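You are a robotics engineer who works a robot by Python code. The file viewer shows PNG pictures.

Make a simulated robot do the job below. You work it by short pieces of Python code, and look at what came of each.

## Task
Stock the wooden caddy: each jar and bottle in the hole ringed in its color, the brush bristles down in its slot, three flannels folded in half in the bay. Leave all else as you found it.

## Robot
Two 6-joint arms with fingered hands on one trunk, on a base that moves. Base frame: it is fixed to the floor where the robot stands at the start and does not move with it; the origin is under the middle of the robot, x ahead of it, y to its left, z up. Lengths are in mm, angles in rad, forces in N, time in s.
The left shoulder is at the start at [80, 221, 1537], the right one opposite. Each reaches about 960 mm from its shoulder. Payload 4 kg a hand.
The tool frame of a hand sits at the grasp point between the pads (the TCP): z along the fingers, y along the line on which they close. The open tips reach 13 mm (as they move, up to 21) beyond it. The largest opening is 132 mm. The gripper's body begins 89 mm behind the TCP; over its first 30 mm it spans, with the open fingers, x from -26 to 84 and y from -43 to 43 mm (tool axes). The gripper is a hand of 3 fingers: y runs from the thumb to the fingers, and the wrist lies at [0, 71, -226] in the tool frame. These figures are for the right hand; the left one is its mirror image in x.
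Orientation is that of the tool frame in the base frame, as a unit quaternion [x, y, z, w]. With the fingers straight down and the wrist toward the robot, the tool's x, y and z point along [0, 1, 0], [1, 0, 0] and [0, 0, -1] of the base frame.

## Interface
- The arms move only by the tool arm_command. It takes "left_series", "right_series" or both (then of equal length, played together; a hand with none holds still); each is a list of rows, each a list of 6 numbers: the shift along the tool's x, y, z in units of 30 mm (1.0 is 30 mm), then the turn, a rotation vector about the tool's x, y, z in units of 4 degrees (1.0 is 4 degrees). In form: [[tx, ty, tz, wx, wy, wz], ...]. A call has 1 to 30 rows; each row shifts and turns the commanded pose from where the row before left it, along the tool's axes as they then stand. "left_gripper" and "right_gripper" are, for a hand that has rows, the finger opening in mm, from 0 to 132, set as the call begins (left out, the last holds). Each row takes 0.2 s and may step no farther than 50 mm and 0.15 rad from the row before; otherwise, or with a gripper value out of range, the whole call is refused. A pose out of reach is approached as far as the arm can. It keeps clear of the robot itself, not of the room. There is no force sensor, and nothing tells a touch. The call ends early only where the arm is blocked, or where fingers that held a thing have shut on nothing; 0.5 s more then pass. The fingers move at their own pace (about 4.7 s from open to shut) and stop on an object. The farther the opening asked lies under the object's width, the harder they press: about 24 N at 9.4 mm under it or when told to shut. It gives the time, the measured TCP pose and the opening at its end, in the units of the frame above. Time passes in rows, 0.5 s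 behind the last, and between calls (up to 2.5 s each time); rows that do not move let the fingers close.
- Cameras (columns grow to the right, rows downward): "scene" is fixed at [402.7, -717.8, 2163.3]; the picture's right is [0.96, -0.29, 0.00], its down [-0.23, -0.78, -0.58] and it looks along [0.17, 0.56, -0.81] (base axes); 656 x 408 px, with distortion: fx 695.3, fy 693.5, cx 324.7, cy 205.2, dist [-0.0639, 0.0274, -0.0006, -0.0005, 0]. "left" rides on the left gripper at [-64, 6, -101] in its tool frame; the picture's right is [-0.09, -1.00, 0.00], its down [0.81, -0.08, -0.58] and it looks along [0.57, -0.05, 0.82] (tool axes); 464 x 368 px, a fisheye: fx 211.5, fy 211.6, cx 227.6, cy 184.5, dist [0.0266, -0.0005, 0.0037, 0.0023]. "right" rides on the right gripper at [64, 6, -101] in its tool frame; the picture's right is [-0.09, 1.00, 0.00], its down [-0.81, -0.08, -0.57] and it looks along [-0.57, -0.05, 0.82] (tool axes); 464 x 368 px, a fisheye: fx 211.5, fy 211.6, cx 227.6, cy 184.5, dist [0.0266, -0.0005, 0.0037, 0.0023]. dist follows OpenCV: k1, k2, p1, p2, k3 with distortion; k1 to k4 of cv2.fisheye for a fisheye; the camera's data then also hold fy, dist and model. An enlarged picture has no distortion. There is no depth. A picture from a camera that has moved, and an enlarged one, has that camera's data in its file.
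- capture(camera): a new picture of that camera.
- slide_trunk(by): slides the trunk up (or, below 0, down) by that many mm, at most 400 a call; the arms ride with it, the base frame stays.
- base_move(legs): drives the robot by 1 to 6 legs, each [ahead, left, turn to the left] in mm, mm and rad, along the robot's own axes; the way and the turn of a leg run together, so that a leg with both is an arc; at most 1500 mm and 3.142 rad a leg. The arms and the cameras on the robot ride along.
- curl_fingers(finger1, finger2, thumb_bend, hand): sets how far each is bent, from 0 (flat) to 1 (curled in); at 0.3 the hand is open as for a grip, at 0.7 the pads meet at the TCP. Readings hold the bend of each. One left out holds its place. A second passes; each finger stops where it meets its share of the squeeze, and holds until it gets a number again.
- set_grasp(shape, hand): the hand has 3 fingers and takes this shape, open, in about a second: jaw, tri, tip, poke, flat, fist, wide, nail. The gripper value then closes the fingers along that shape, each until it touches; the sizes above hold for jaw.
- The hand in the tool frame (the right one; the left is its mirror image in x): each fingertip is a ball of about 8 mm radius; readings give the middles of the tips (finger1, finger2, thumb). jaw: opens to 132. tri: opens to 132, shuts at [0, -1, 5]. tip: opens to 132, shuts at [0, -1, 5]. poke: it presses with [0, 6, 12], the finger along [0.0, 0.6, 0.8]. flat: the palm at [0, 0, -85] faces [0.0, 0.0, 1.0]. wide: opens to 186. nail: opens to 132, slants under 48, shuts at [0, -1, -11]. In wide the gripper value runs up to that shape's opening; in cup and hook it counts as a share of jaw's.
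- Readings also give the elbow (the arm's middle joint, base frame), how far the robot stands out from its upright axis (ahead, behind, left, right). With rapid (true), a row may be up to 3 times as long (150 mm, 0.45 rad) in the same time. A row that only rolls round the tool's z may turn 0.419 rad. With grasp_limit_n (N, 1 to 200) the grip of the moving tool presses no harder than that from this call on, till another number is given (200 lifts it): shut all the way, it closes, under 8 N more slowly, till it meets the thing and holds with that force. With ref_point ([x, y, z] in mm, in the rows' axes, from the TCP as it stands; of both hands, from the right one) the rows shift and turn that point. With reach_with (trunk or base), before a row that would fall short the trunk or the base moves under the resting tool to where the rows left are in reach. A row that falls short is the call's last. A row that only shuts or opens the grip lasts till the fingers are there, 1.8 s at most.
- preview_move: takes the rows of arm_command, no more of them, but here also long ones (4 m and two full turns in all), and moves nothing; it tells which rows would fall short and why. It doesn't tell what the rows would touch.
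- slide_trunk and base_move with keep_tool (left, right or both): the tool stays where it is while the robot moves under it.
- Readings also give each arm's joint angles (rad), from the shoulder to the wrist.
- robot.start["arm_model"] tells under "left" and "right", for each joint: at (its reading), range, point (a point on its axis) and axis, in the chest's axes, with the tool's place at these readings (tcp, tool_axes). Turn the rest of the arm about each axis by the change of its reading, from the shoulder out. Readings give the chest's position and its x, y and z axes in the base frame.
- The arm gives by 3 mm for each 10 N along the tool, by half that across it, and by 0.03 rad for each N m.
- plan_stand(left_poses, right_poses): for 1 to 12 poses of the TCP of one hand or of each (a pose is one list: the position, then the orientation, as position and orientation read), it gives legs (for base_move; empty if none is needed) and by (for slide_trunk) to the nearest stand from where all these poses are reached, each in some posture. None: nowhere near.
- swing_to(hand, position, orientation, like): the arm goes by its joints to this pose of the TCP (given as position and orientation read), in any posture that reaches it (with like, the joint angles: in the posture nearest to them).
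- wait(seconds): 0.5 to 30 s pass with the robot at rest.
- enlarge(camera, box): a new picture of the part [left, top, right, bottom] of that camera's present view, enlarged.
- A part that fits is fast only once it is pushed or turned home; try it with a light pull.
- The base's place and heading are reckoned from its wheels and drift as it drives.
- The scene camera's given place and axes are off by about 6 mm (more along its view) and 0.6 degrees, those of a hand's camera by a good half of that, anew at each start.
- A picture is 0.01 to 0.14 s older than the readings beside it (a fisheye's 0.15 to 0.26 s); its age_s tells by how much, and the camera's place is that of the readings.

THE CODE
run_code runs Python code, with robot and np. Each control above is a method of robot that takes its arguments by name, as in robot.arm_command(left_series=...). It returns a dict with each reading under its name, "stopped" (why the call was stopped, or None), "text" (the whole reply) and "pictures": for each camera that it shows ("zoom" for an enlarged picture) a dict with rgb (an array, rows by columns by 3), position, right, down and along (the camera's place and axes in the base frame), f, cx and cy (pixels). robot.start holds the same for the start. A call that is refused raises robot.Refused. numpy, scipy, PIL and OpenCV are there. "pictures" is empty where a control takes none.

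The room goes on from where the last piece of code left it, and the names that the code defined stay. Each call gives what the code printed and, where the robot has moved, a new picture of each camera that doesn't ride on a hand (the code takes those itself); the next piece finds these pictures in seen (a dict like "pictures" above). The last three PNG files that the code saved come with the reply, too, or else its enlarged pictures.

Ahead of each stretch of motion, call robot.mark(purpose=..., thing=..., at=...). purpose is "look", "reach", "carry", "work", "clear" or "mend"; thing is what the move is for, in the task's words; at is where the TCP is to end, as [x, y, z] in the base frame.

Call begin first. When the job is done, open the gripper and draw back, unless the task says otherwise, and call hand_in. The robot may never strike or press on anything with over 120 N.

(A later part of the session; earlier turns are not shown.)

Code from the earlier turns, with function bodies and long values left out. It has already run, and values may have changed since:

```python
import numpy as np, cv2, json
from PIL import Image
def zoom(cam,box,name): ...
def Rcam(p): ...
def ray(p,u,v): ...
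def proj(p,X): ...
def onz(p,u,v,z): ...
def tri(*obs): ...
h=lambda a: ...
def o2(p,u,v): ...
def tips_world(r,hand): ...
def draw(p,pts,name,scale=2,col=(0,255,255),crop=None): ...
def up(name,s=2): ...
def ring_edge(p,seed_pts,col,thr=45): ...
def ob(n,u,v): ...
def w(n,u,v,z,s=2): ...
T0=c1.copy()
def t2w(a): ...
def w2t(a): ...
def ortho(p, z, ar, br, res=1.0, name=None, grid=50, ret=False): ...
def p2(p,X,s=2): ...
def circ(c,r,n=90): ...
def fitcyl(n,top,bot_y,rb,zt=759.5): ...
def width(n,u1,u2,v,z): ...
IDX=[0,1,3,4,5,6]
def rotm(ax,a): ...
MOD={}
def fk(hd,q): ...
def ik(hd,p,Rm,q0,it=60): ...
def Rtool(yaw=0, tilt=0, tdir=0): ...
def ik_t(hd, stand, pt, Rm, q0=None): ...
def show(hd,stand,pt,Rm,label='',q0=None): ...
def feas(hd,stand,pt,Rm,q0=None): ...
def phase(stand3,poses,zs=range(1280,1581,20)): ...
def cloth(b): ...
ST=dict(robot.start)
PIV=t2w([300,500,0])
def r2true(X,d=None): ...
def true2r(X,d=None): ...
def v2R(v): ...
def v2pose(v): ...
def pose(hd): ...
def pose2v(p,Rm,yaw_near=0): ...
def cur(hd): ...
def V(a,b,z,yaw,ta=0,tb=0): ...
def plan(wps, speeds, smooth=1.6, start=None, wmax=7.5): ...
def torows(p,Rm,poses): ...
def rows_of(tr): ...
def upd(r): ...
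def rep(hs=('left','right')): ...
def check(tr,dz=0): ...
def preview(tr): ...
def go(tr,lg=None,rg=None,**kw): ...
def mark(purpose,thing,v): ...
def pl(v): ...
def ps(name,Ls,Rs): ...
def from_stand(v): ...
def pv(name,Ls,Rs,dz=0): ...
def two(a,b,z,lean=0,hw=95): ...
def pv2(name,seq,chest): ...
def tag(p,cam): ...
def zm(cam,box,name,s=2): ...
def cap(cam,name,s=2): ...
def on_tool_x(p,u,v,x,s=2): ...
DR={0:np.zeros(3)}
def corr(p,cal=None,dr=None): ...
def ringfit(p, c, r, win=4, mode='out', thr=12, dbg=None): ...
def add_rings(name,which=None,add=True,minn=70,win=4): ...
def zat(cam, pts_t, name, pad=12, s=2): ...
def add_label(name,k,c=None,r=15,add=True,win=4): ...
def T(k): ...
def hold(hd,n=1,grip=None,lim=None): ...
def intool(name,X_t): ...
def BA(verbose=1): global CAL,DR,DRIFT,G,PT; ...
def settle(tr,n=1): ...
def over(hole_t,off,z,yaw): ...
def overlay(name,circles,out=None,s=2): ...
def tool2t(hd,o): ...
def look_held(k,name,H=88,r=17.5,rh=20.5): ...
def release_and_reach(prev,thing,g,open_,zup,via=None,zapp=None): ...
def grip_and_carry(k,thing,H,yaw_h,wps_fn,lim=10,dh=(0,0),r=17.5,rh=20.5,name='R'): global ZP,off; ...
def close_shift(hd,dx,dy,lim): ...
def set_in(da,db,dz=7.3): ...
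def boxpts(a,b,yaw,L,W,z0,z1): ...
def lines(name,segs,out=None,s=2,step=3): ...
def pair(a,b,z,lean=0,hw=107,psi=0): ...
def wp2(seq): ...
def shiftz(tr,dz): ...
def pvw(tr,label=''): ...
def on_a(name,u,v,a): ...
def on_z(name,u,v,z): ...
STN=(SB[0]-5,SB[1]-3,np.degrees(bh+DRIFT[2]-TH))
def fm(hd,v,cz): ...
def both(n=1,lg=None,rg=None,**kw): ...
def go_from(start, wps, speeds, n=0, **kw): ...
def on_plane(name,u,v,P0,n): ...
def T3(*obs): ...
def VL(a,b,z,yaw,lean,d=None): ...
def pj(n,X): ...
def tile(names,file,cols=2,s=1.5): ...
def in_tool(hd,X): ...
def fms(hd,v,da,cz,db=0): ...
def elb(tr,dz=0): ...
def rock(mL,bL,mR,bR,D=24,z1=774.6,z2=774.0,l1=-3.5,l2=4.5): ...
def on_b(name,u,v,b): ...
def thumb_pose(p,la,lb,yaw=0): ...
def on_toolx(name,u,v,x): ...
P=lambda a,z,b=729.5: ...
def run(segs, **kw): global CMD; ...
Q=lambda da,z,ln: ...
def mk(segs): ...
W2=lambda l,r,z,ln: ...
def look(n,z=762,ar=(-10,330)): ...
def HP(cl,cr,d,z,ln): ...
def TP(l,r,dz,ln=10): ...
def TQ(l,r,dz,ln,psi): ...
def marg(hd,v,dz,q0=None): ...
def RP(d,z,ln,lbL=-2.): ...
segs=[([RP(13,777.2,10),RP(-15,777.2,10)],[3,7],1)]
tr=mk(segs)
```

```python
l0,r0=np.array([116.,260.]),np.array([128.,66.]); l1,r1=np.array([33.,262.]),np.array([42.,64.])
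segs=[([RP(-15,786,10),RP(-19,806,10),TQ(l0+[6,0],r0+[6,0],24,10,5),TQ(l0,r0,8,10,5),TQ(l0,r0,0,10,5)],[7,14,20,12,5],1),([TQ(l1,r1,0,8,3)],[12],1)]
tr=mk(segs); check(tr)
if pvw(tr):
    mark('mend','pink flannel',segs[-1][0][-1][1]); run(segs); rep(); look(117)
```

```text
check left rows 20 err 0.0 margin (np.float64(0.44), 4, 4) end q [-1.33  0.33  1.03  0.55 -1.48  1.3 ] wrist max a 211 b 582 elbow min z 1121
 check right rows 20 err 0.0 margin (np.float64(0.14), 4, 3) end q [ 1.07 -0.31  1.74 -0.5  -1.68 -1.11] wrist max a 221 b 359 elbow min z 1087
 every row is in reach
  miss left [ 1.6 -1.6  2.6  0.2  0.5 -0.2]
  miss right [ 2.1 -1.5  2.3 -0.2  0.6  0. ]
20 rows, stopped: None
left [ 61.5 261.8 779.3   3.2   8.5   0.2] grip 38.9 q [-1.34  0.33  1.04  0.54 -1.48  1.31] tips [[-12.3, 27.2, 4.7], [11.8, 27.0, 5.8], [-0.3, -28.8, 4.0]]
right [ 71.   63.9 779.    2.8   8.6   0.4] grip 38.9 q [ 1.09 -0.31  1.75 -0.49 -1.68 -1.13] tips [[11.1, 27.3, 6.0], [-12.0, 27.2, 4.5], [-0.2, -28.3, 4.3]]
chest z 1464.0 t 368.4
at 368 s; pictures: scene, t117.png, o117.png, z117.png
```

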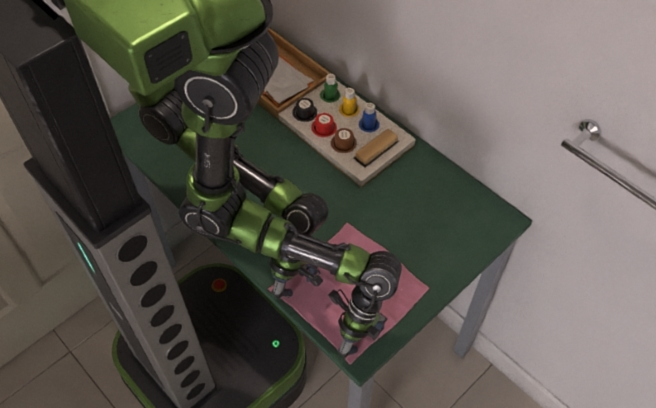

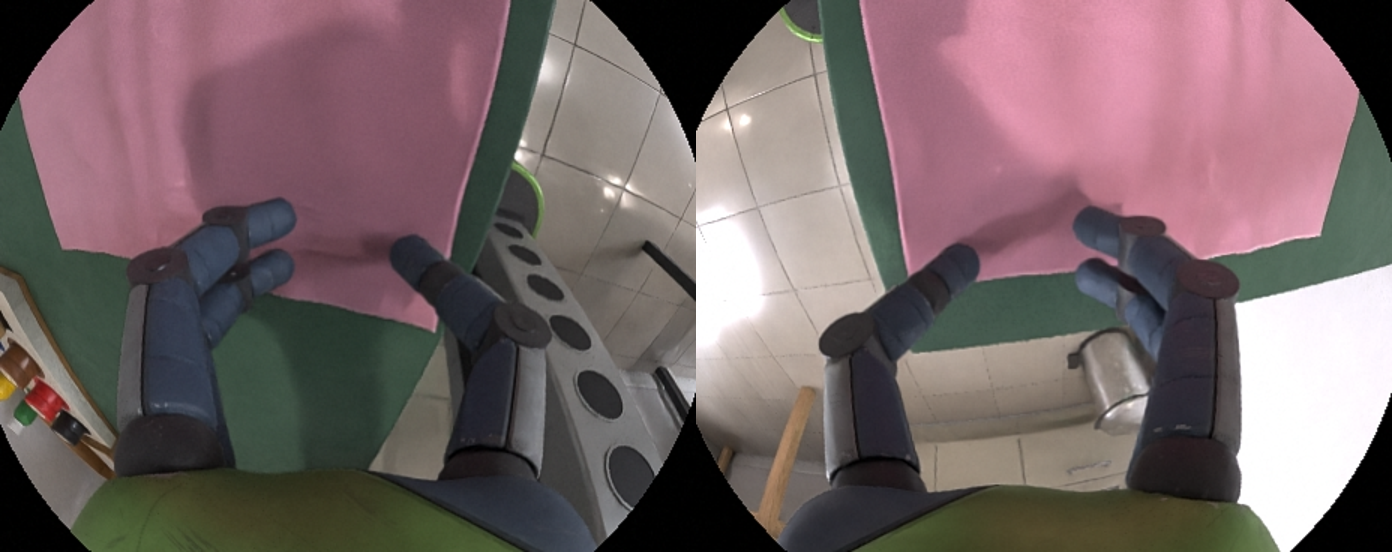

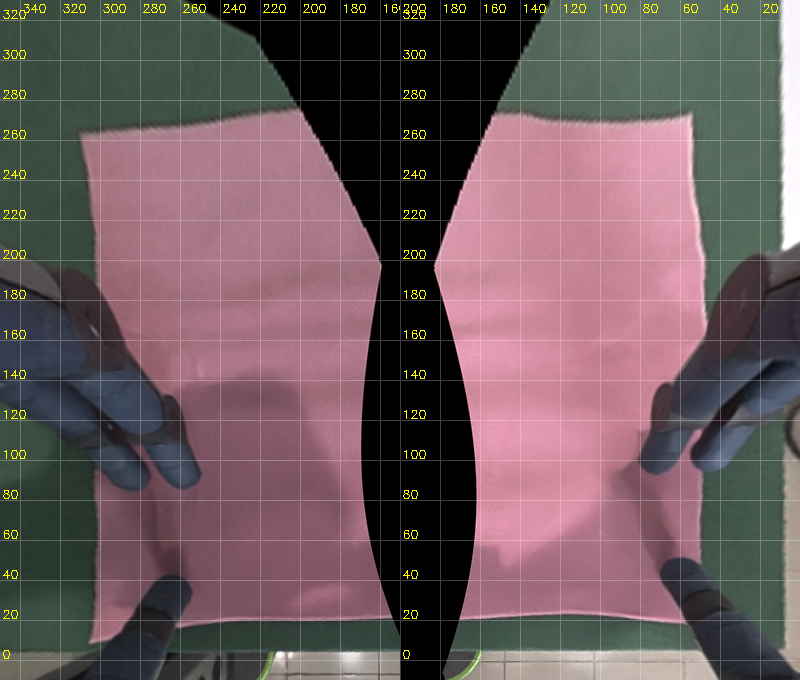

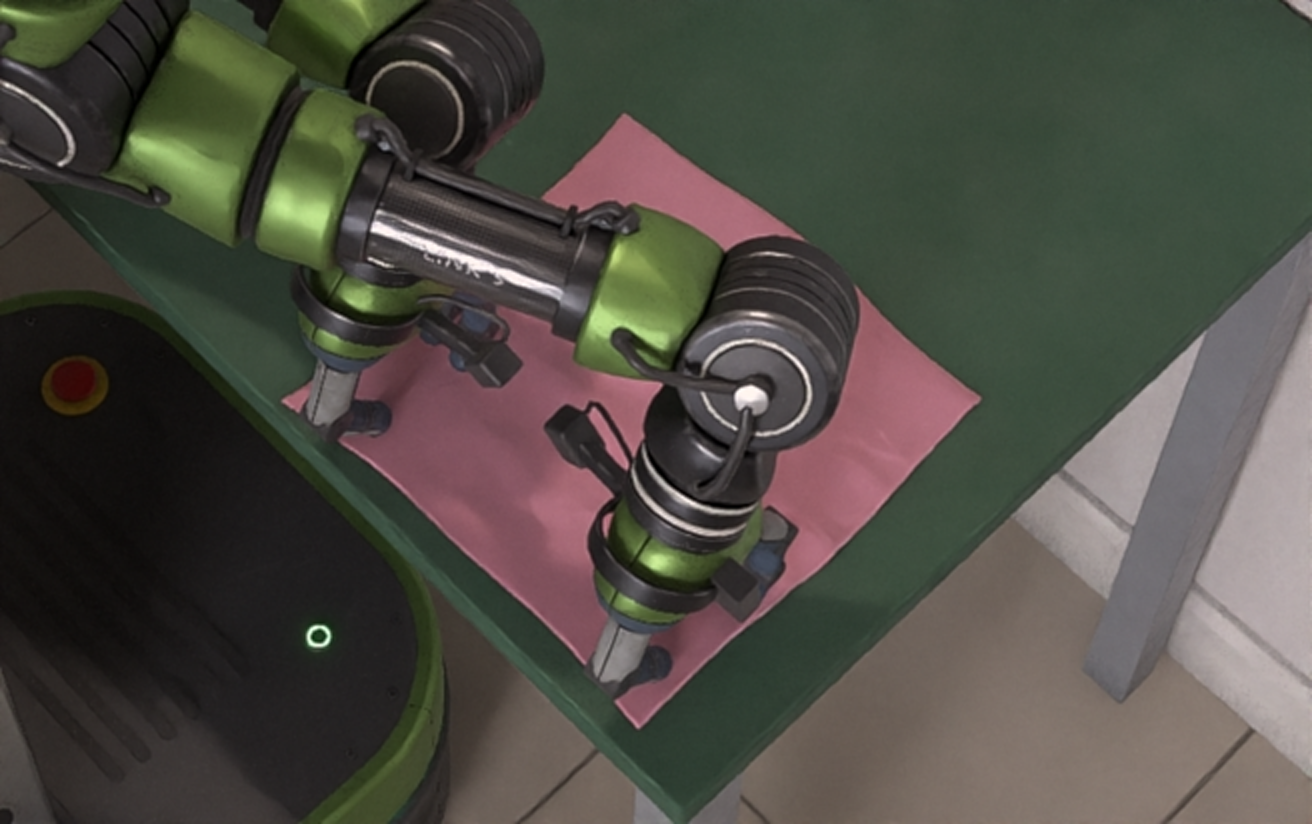

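```python
mL,mR=np.array([137.,262.]),np.array([140.5,69.]); gv=np.array([np.cos(np.radians(1)),np.sin(np.radians(1))])
def RP(d,z,ln,dR=None):
    c,s=np.cos(np.radians(5)),np.sin(np.radians(5)); dR=d if dR is None else dR
    return (V(*(mL+d*gv),z,5,ln*c,ln*s),V(*(mR+dR*gv),z,5,ln*c,ln*s))
segs=[([TQ(l1+[2,0],r1+[2,0],6,8,3),TQ(l1+[8,0],r1+[8,0],20,8,3),RP(2,792,-1),RP(15,782,-3.5),RP(15,774.4,-3.5)],[6,14,26,10,5],1),([RP(-15,774.4,-3.5)],[7],1)]
tr=mk(segs); check(tr)
if pvw(tr):
    mark('work','pink flannel',segs[-1][0][-1][1]); run(segs); rep(); look(118,ar=(0,300))
    Image.open('o118.png').resize((1200,900),Image.BICUBIC).save('o118.png')
    zm('left',[160,70,330,230],'Lz118'); zm('right',[140,70,310,240],'Rz118')
```

```text
check left rows 18 err 0.0 margin (np.float64(0.41), 4, 5) end q [-1.12  0.48  0.73  0.7  -1.55  1.07] wrist max a 236 b 585 elbow min z 1120
 check right rows 18 err 0.0 margin (np.float64(0.05), 4, 7) end q [ 0.76 -0.15  1.56 -0.58 -1.91 -0.9 ] wrist max a 239 b 360 elbow min z 1087
 every row is in reach
  miss left [ 0.5 -1.6  1.7  0.1  0.9 -0. ]
  miss right [ 1.2 -1.6  1.5 -0.1  1.2  0.2]
18 rows, stopped: None
left [122.5 260.2 776.1   5.1  -2.5  -0.3] grip 37.2 q [-1.14  0.47  0.77  0.69 -1.55  1.09] tips [[-12.1, 25.4, 5.0], [11.8, 27.0, 5.8], [-0.6, -29.3, 5.9]]
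right [126.8  67.1 775.9   4.9  -2.3  -0.2] grip 37.8 q [ 0.78 -0.16  1.58 -0.57 -1.9  -0.92] tips [[12.0, 27.0, 5.1], [-11.8, 23.4, 4.6], [-0.2, -28.3, 4.3]]
chest z 1463.9 t 372.6
at 373 s; pictures: scene, o118.png, Lz118.png, Rz118.png
```

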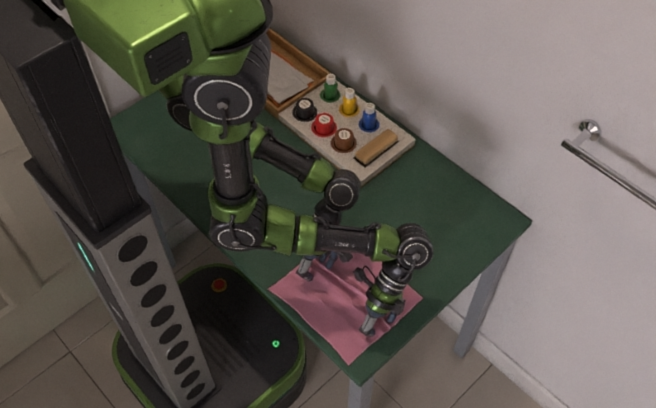

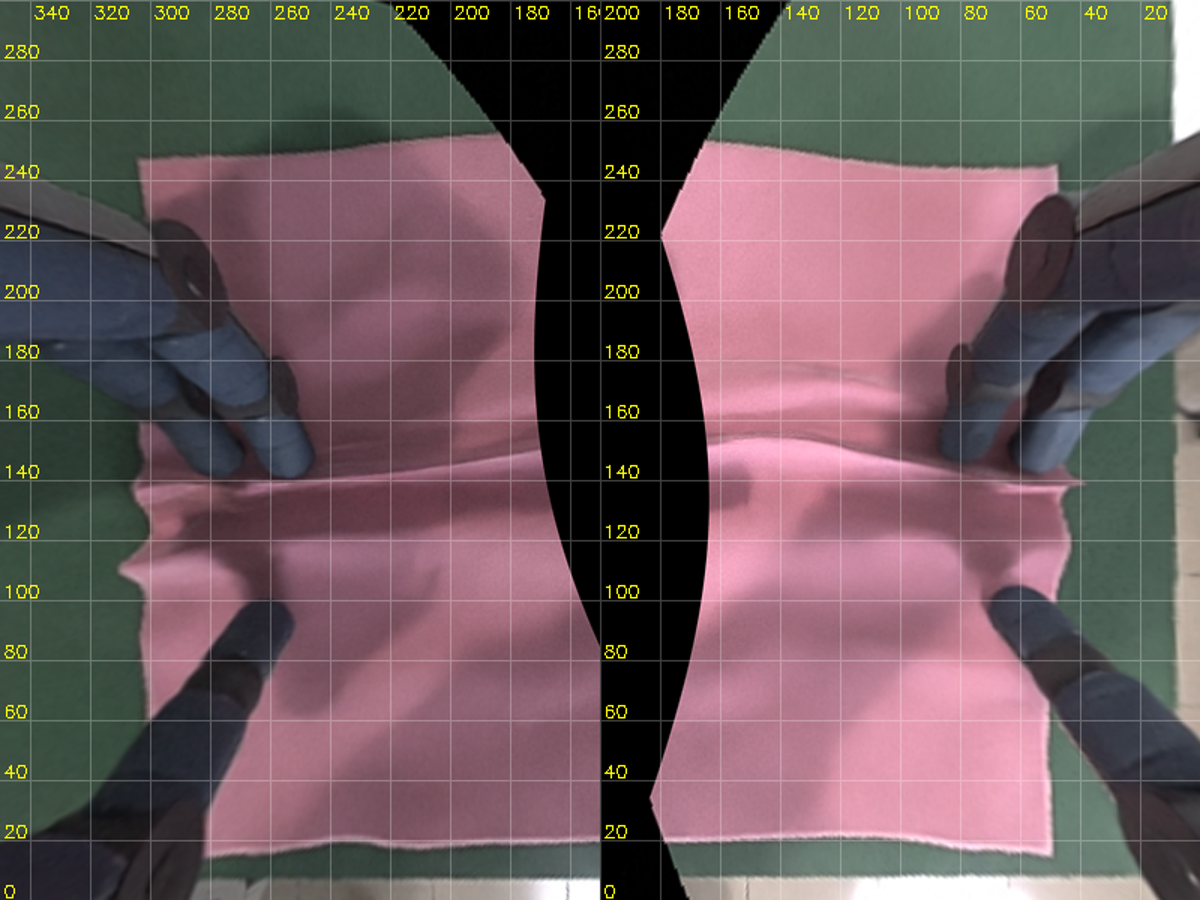

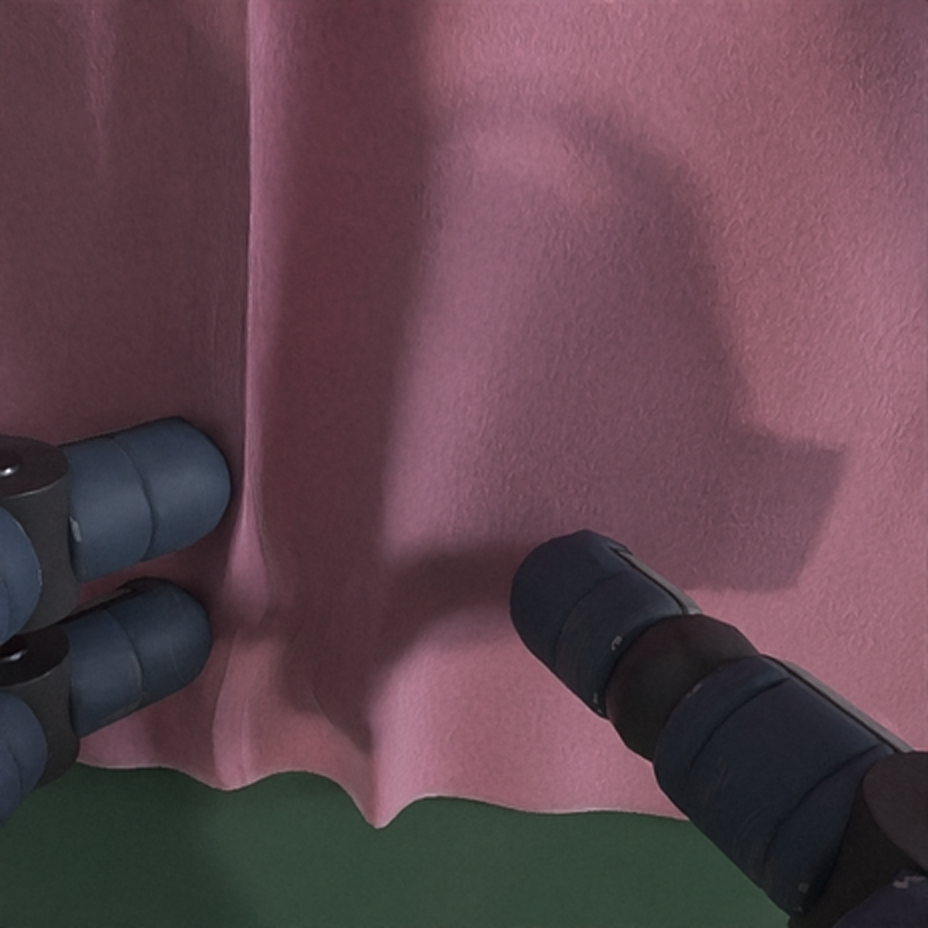

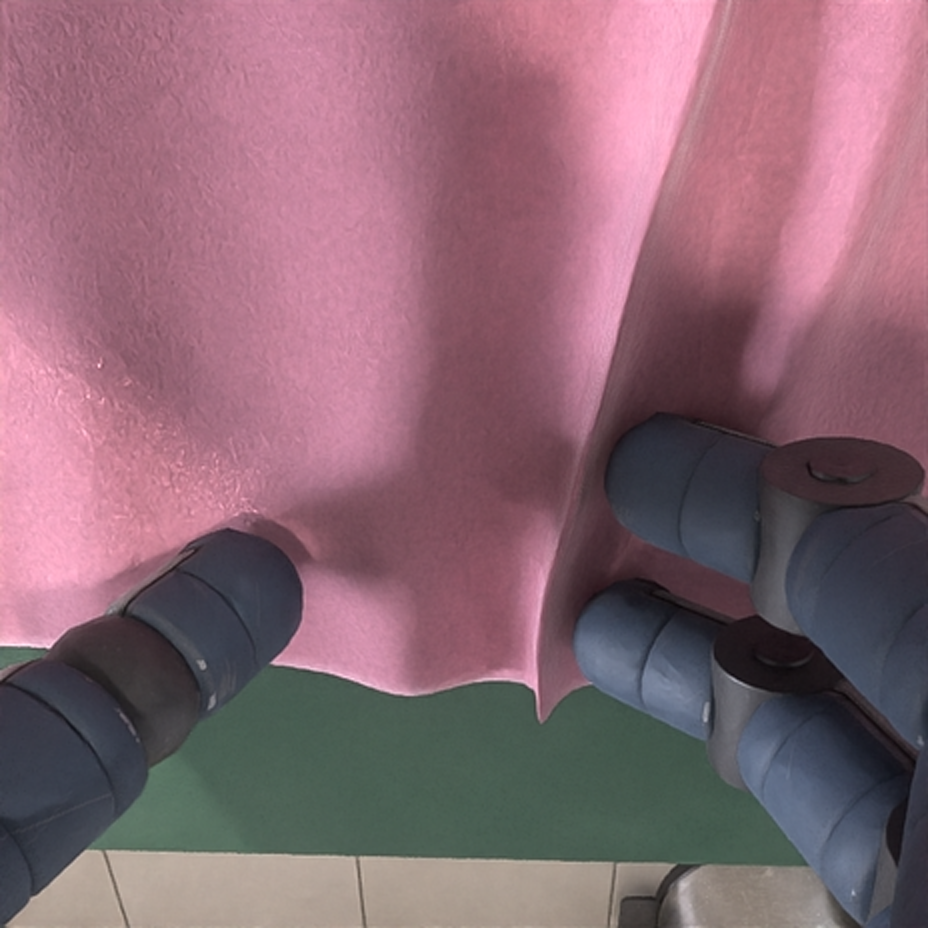

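```python
segs=[([RP(-15,773.6,-4.2),RP(-30,773.6,-4.2,-26)],[1,5],1)]
tr=mk(segs); check(tr)
if pvw(tr):
    mark('work','pink flannel',segs[-1][0][-1][1]); run(segs); rep(); look(119,ar=(0,300))
    Image.open('o119.png').resize((1200,900),Image.BICUBIC).save('o119.png')
    zm('left',[160,70,330,230],'Lz119'); zm('right',[140,70,310,240],'Rz119')
```

```text
check left rows 6 err 0.0 margin (np.float64(0.46), 4, 3) end q [-1.14  0.46  0.77  0.72 -1.55  1.09] wrist max a 208 b 550 elbow min z 1145
 check right rows 6 err 0.0 margin (np.float64(0.09), 4, 0) end q [ 0.78 -0.17  1.57 -0.6  -1.9  -0.92] wrist max a 211 b 308 elbow min z 1087
 every row is in reach
  miss left [ 2.8 -1.   2.6  0.1  1.2  0. ]
  miss right [ 3.2 -2.1  3.4 -0.1  1.7 -0.2]
6 rows, stopped: None
left [109.9 260.5 776.2   5.1  -3.   -0.4] grip 38.1 q [-1.16  0.45  0.8   0.7  -1.54  1.12] tips [[-12.1, 26.8, 4.6], [11.8, 27.0, 5.8], [-0.6, -29.3, 5.9]]
right [117.7  66.4 777.    4.9  -2.5  -0.6] grip 40.3 q [ 0.8  -0.18  1.6  -0.59 -1.88 -0.94] tips [[11.9, 26.5, 5.3], [-11.6, 33.2, 6.3], [-0.2, -28.3, 4.3]]
chest z 1464.0 t 374.7
at 376 s; pictures: scene, o119.png, Lz119.png, Rz119.png
```

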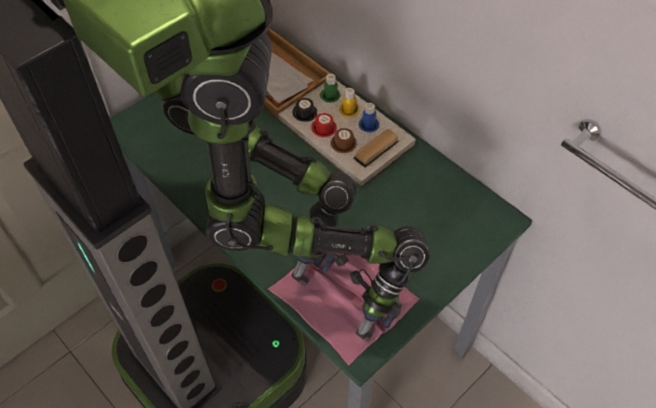

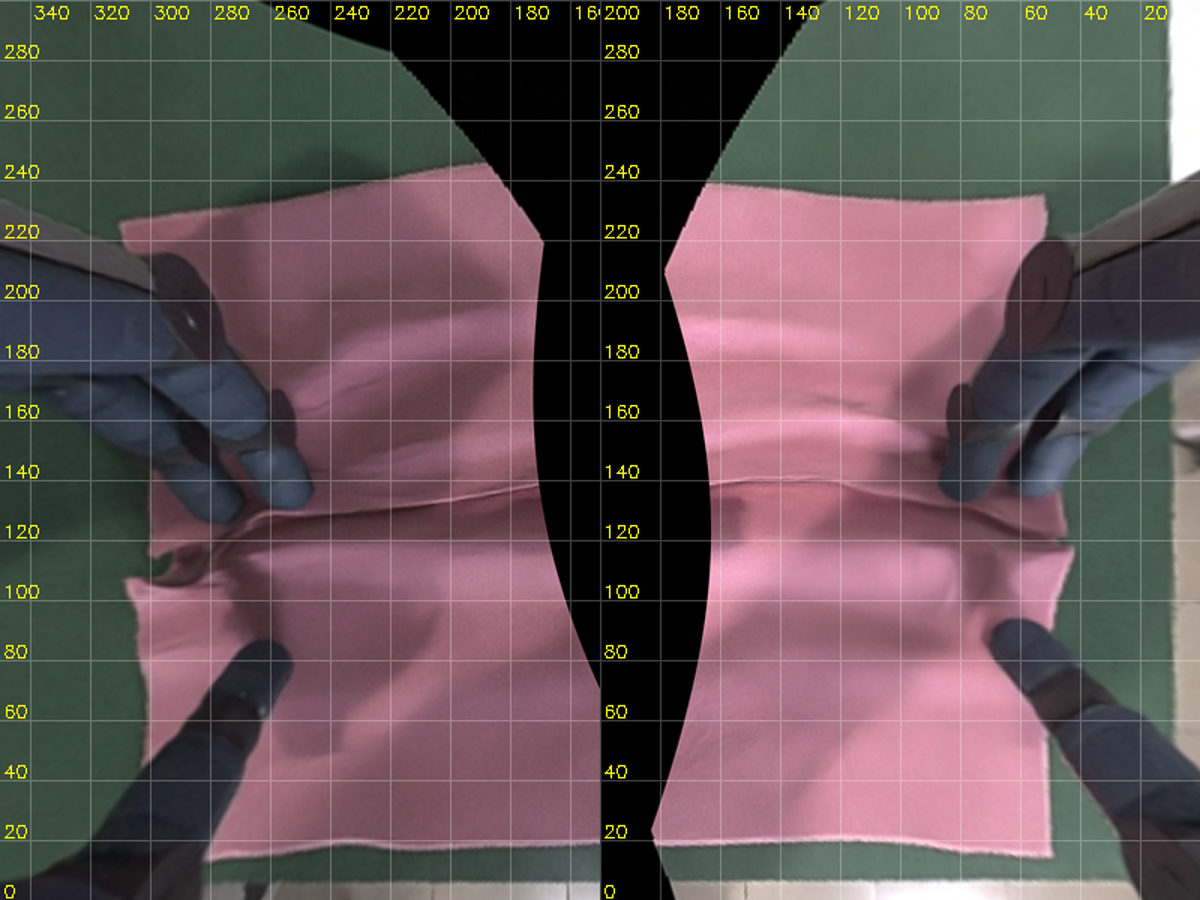

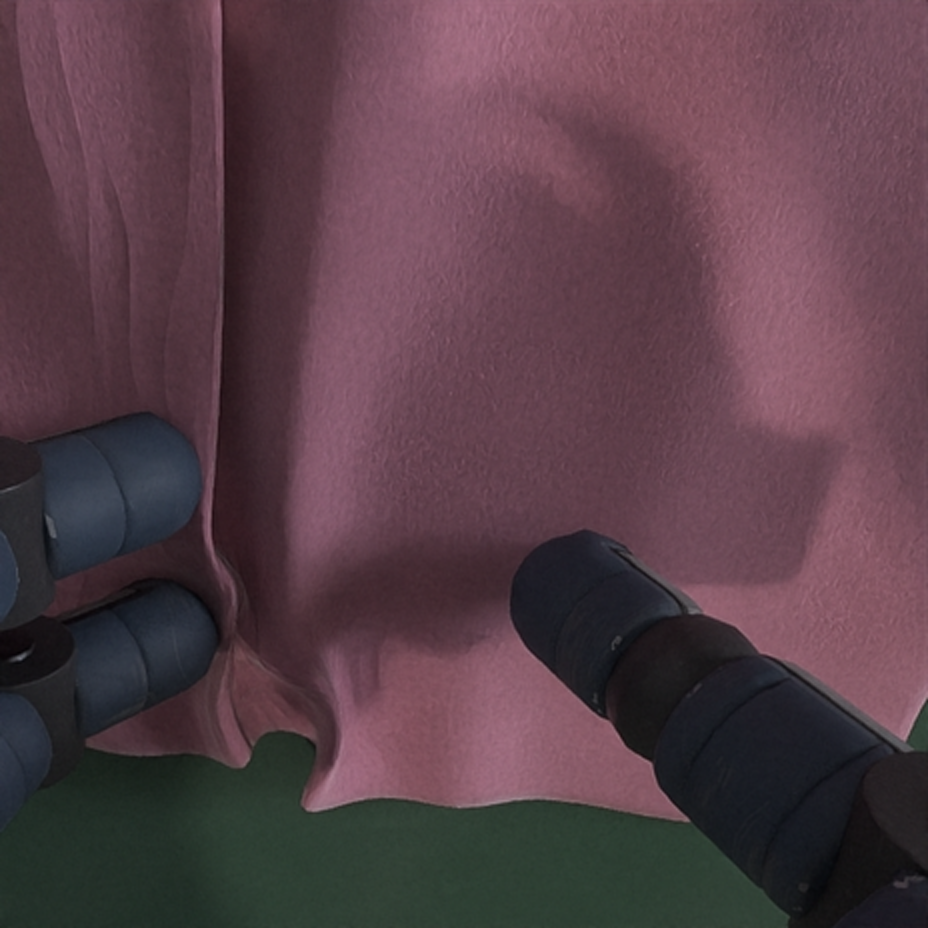

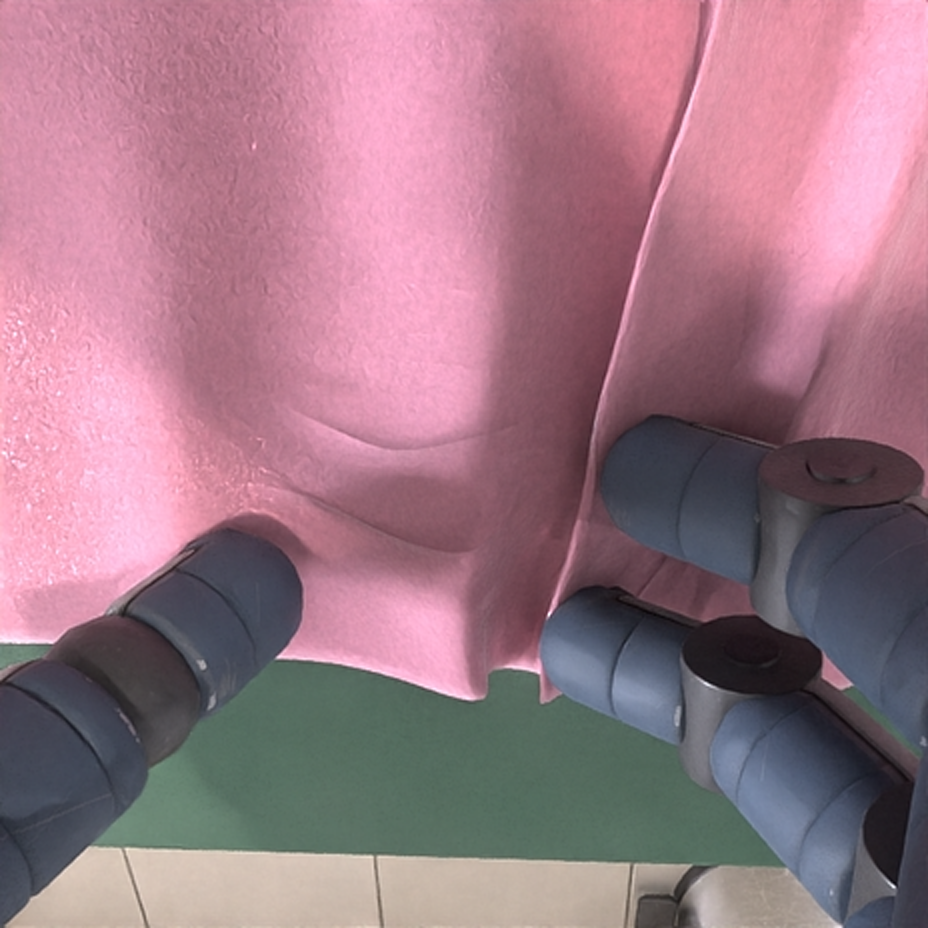

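```python
l0,r0=np.array([208.,268.]),np.array([210.,72.]); l1,r1=np.array([280.,272.]),np.array([282.,74.])
mLn,mRn=np.array([175.,264.]),np.array([177.,70.])
segs=[([RP(-26,781,-3,-22),RP(-20,806,5,-16),TQ(l0-[12,0],r0-[12,0],32,20,5),TQ(l0,r0,9,22,5),TQ(l0,r0,0,22,5)],[5,14,26,14,5],1),([TQ(l1,r1,0,24,5)],[13],1)]
tr=mk(segs); check(tr)
if pvw(tr):
    mark('mend','pink flannel',segs[-1][0][-1][1]); run(segs)
    mL,mR=mLn,mRn
    def RP(d,z,ln,dR=None):
        c,s=np.cos(np.radians(6)),np.sin(np.radians(6)); dR=d if dR is None else dR
        return (V(*(mL+d*gv),z,6,ln*c,ln*s),V(*(mR+dR*gv),z,6,ln*c,ln*s))
    segs=[([TQ(l1,r1,7,24,5),TQ(l1-[8,0],r1-[8,0],20,22,5),RP(20,789,-1)],[6,14,24],1)]
    tr=mk(segs); check(tr)
    if pvw(tr):
        mark('reach','pink flannel',segs[-1][0][-1][1]); run(segs); rep(); look(120,ar=(20,340))
```

```text
check left rows 22 err 0.0 margin (np.float64(0.4), 4, 4) end q [-1.01  0.59  0.63  0.26 -1.35  1.02] wrist max a 277 b 574 elbow min z 1129
 check right rows 22 err 0.0 margin (np.float64(0.1), 4, 1) end q [ 0.64 -0.02  1.5  -0.19 -1.69 -0.73] wrist max a 279 b 326 elbow min z 1087
 every row is in reach
  miss left [-0.2  0.4  2.9  0.1  0.3  0.1]
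  miss right [-1.4 -1.1  2.6 -0.2  0.2  0. ]
22 rows, stopped: None
 check left rows 9 err 0.0 margin (np.float64(0.44), 4, 8) end q [-1.02  0.57  0.64  0.63 -1.57  1.  ] wrist max a 277 b 543 elbow min z 1162
 check right rows 9 err 0.0 margin (np.float64(0.02), 4, 7) end q [ 0.64 -0.04  1.51 -0.51 -1.98 -0.82] wrist max a 279 b 278 elbow min z 1087
 every row is in reach
  miss left [-0.3 -0.1  1.7  0.3  0.7  0.1]
  miss right [-1.2 -0.9  0.8 -0.3  0.8  0.2]
9 rows, stopped: None
left [194.7 264.2 790.7   6.3  -0.3  -0. ] grip 38.9 q [-1.03  0.55  0.69  0.62 -1.58  1.03] tips [[-12.1, 26.8, 4.6], [11.8, 27.0, 5.8], [0.2, -27.9, 4.3]]
right [195.7  69.4 789.8   5.7  -0.2   0.1] grip 36.4 q [ 0.66 -0.06  1.53 -0.5  -1.97 -0.84] tips [[11.9, 26.5, 5.3], [-12.0, 26.5, 5.1], [-0.2, -28.3, 4.3]]
chest z 1463.9 t 382.9
at 383 s; pictures: scene, t120.png, o120.png, z120.png
```

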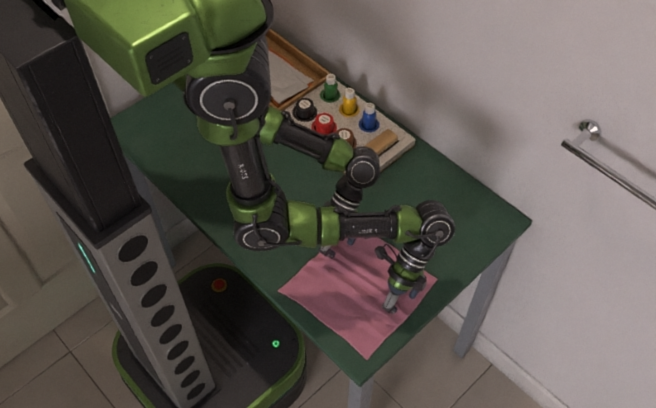

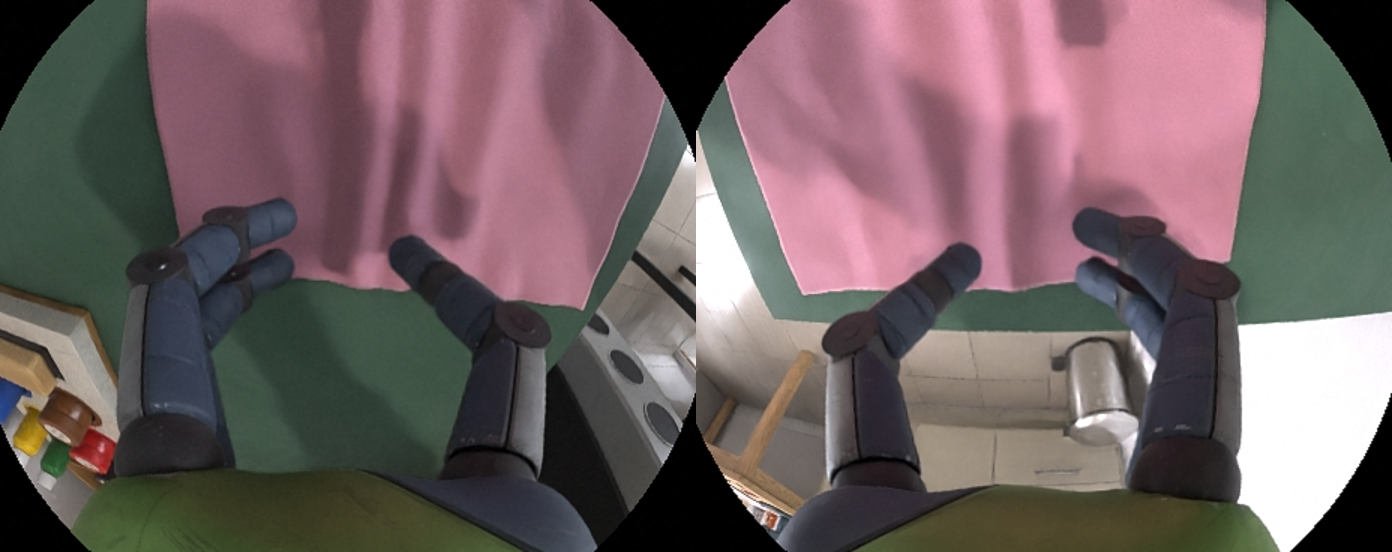

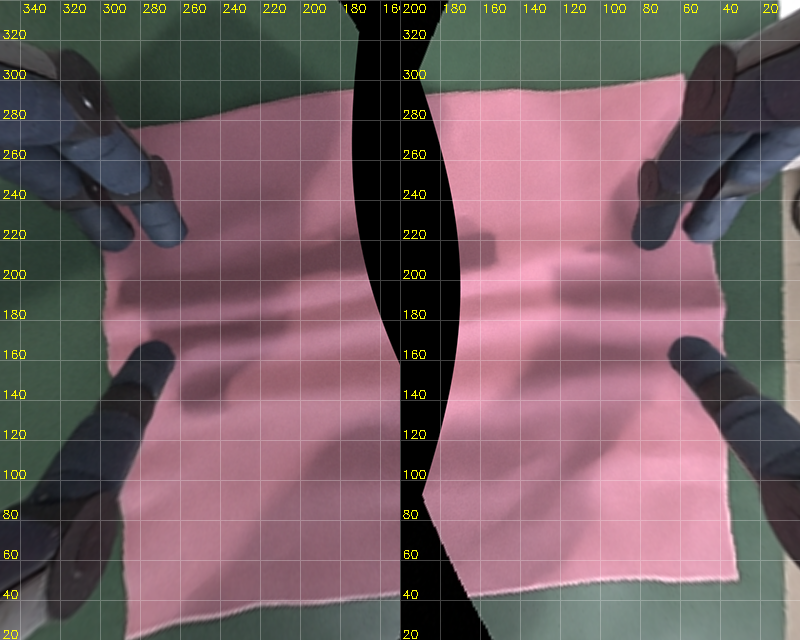

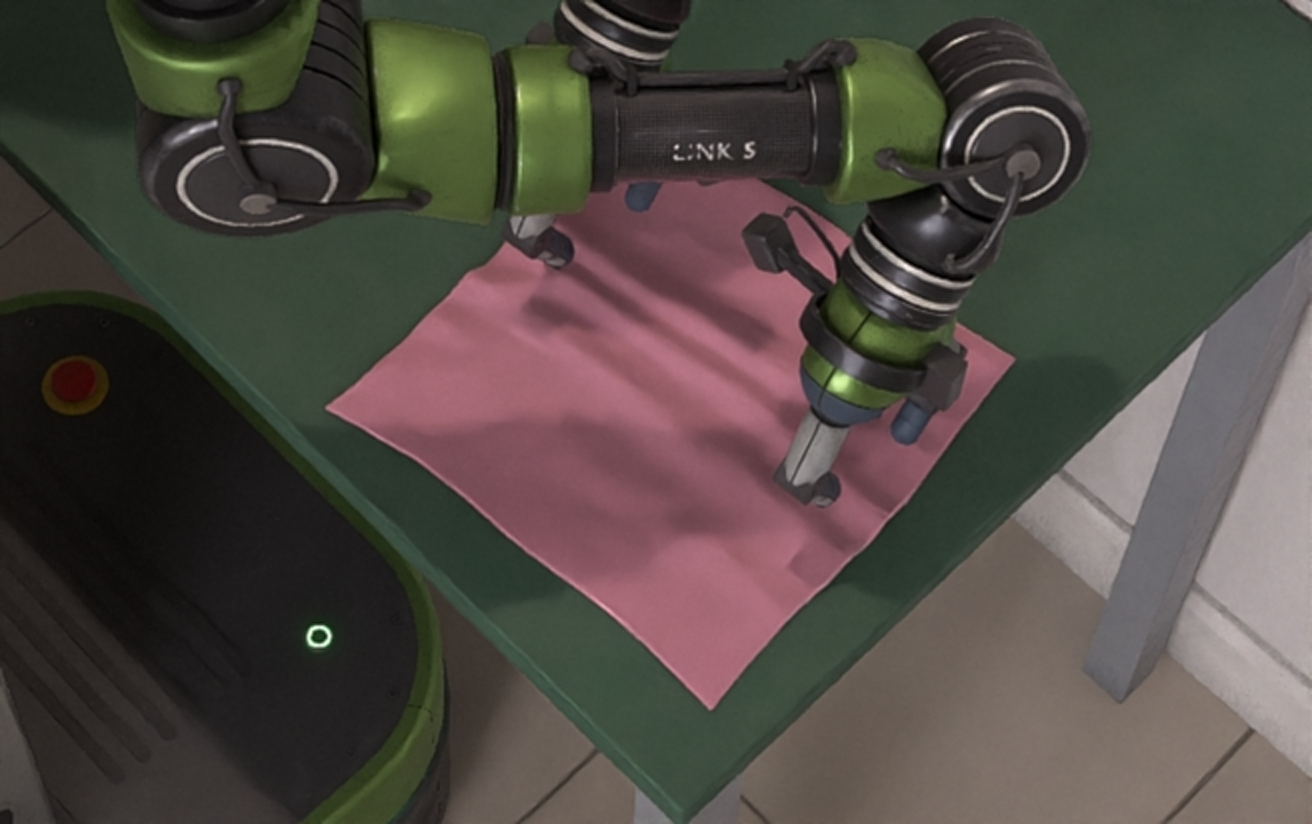

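```python
gv=np.array([np.cos(np.radians(6)),np.sin(np.radians(6))])
mL,mR=np.array([166.7,259.])-15*gv,np.array([187.7,65.])-15*gv
segs=[([RP(15,782,-3.7),RP(15,774.2,-3.7)],[12,5],2),([RP(-15,774.2,-3.7)],[7],1)]
tr=mk(segs); check(tr)
if pvw(tr):
    mark('work','pink flannel',segs[-1][0][-1][1]); run(segs); rep(); look(121,ar=(0,300))
    Image.open('o121.png').resize((1200,900),Image.BICUBIC).save('o121.png')
    zm('left',[160,70,330,230],'Lz121'); zm('right',[140,70,310,240],'Rz121')
```

```text
check left rows 15 err 0.0 margin (np.float64(0.44), 4, 0) end q [-1.1   0.53  0.65  0.7  -1.52  1.04] wrist max a 266 b 533 elbow min z 1160
 check right rows 15 err 0.0 margin (np.float64(0.02), 4, 0) end q [ 0.71 -0.08  1.49 -0.57 -1.93 -0.87] wrist max a 272 b 285 elbow min z 1087
 every row is in reach
  miss left [ 0.5 -1.2  2.2  0.3  0.8  0.1]
  miss right [ 0.8 -1.3  1.9  0.   1.1  0.3]
15 rows, stopped: None
left [137.3 254.7 776.4   6.3  -2.9  -0.3] grip 39.5 q [-1.11  0.52  0.69  0.69 -1.52  1.07] tips [[-11.6, 29.1, 4.4], [12.1, 25.9, 5.0], [0.2, -27.9, 4.3]]
right [158.7  60.6 776.1   6.   -2.6  -0.1] grip 37.8 q [ 0.73 -0.09  1.51 -0.56 -1.92 -0.89] tips [[11.4, 29.6, 5.2], [-12.4, 24.9, 5.0], [-0.2, -28.3, 4.3]]
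chest z 1463.9 t 386.4
at 387 s; pictures: scene, o121.png, Lz121.png, Rz121.png
```

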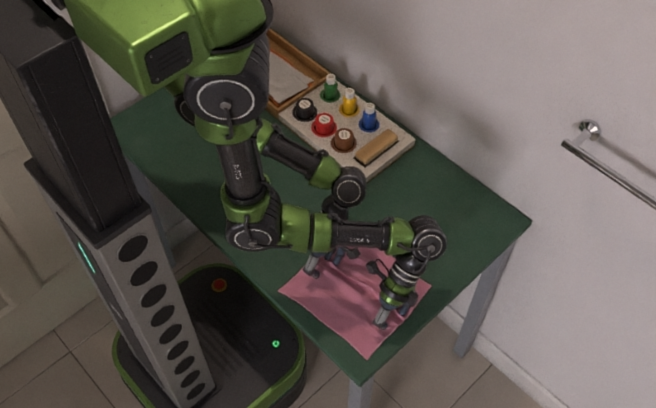

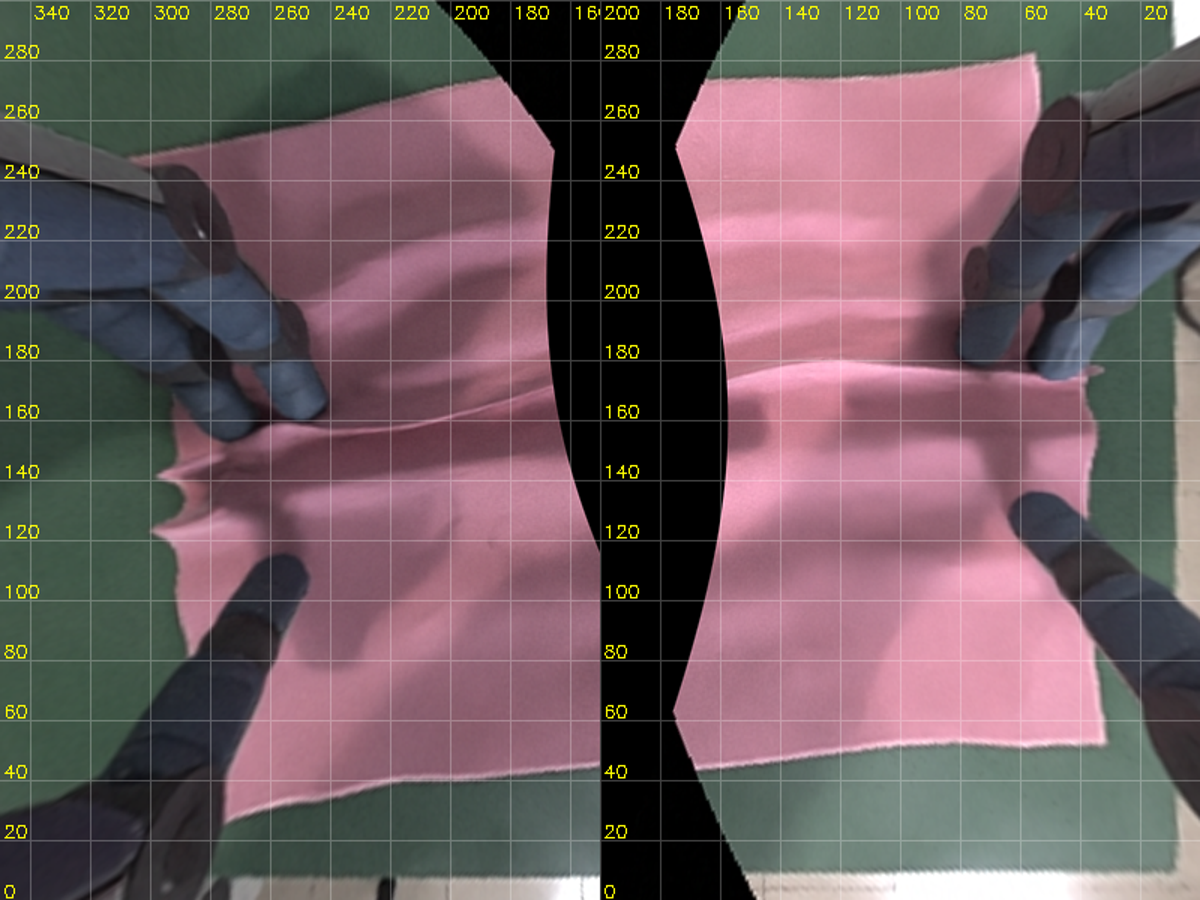

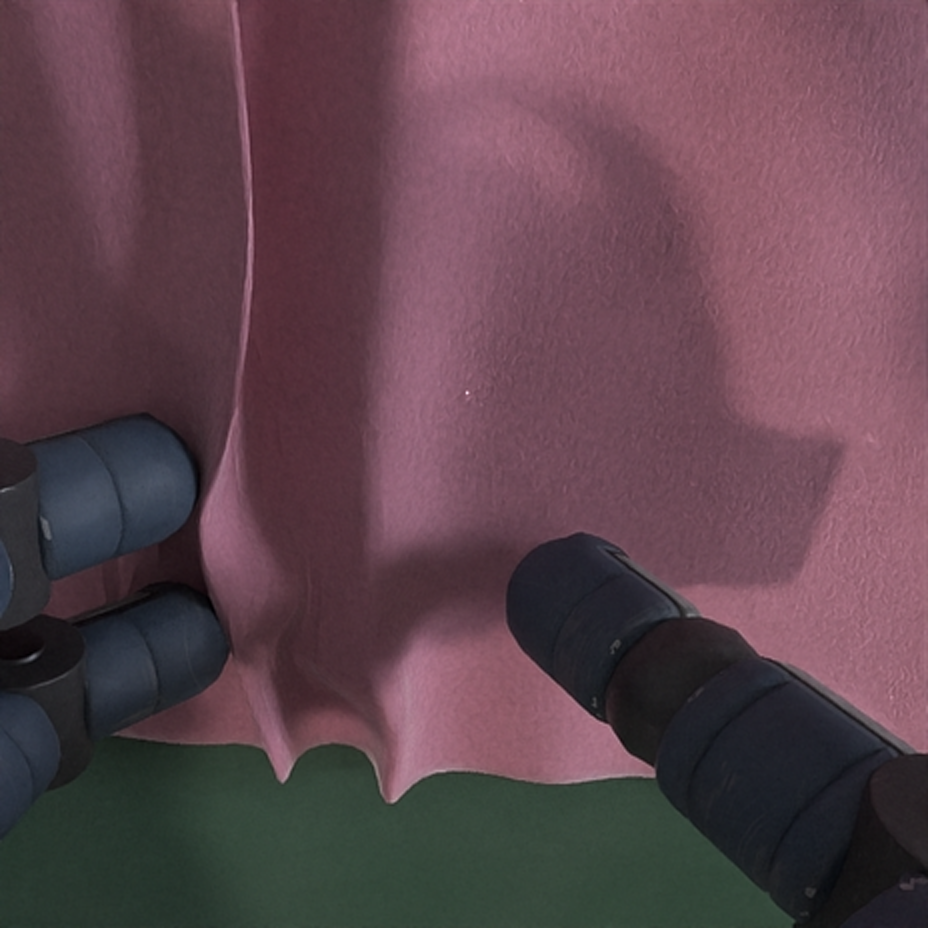

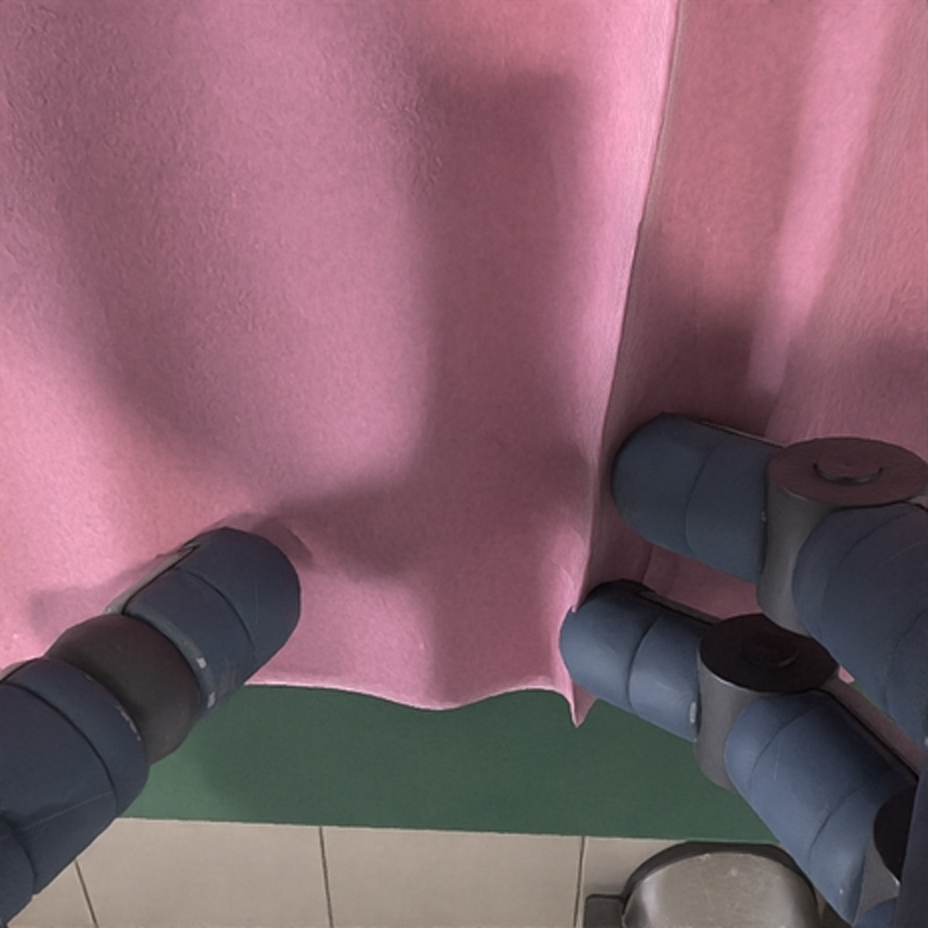

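```python
print(PIV,T0,DR, robot.start.get('stands out'))
def feas2(hd,stand,v):
    m=MOD[hd]; pt=v[:3]; Rm=v2R(v); hdg=np.radians(stand[2]); c,s=np.cos(hdg),np.sin(hdg); sg=1 if hd=='left' else -1
    sh=np.array(stand[:2])+np.array([80*c-sg*221*s,80*s+sg*221*c]); yv=Rm[:,1]
    phi=np.arctan2(pt[1]-sh[1],pt[0]-sh[0]); rel=(np.arctan2(yv[1],yv[0])-phi+np.pi)%(2*np.pi)-np.pi
    q0=m['at'].copy(); q0[0]=sg*(phi-hdg); q0[4]=sg*.6*np.sin(rel); q0[5]=-1.3-.6*np.cos(rel); q0[6]=sg*np.clip(rel,-2.9,2.9); q0[1]=.5;q0[3]=.9
    q,e,mar,pts=ik_t(hd,stand,pt,Rm,q0); return (round(float(mar.min()),2) if e<.5 else round(-e/200,2)),int(mar.argmin()),q[IDX].round(2),pts
print(feas2('left',(STN[0],STN[1],STN[2],1464),cur('left'))[:3],ST['left_joint angles'])
```

```text
[666.83 342.43   0.  ] [ 620.26 -238.8     0.  ] {0: array([0., 0., 0.]), 1: array([-6.94, -2.59,  0.  ])} [690.0, 290.0, 470.0, 300.0]
(0.49, 4, array([-1.11,  0.54,  0.65,  0.7 , -1.52,  1.06])) [-1.112, 0.517, 0.0, 0.688, 0.695, -1.525, 1.07]
at 387 s; pictures: none, as the robot has not moved
```

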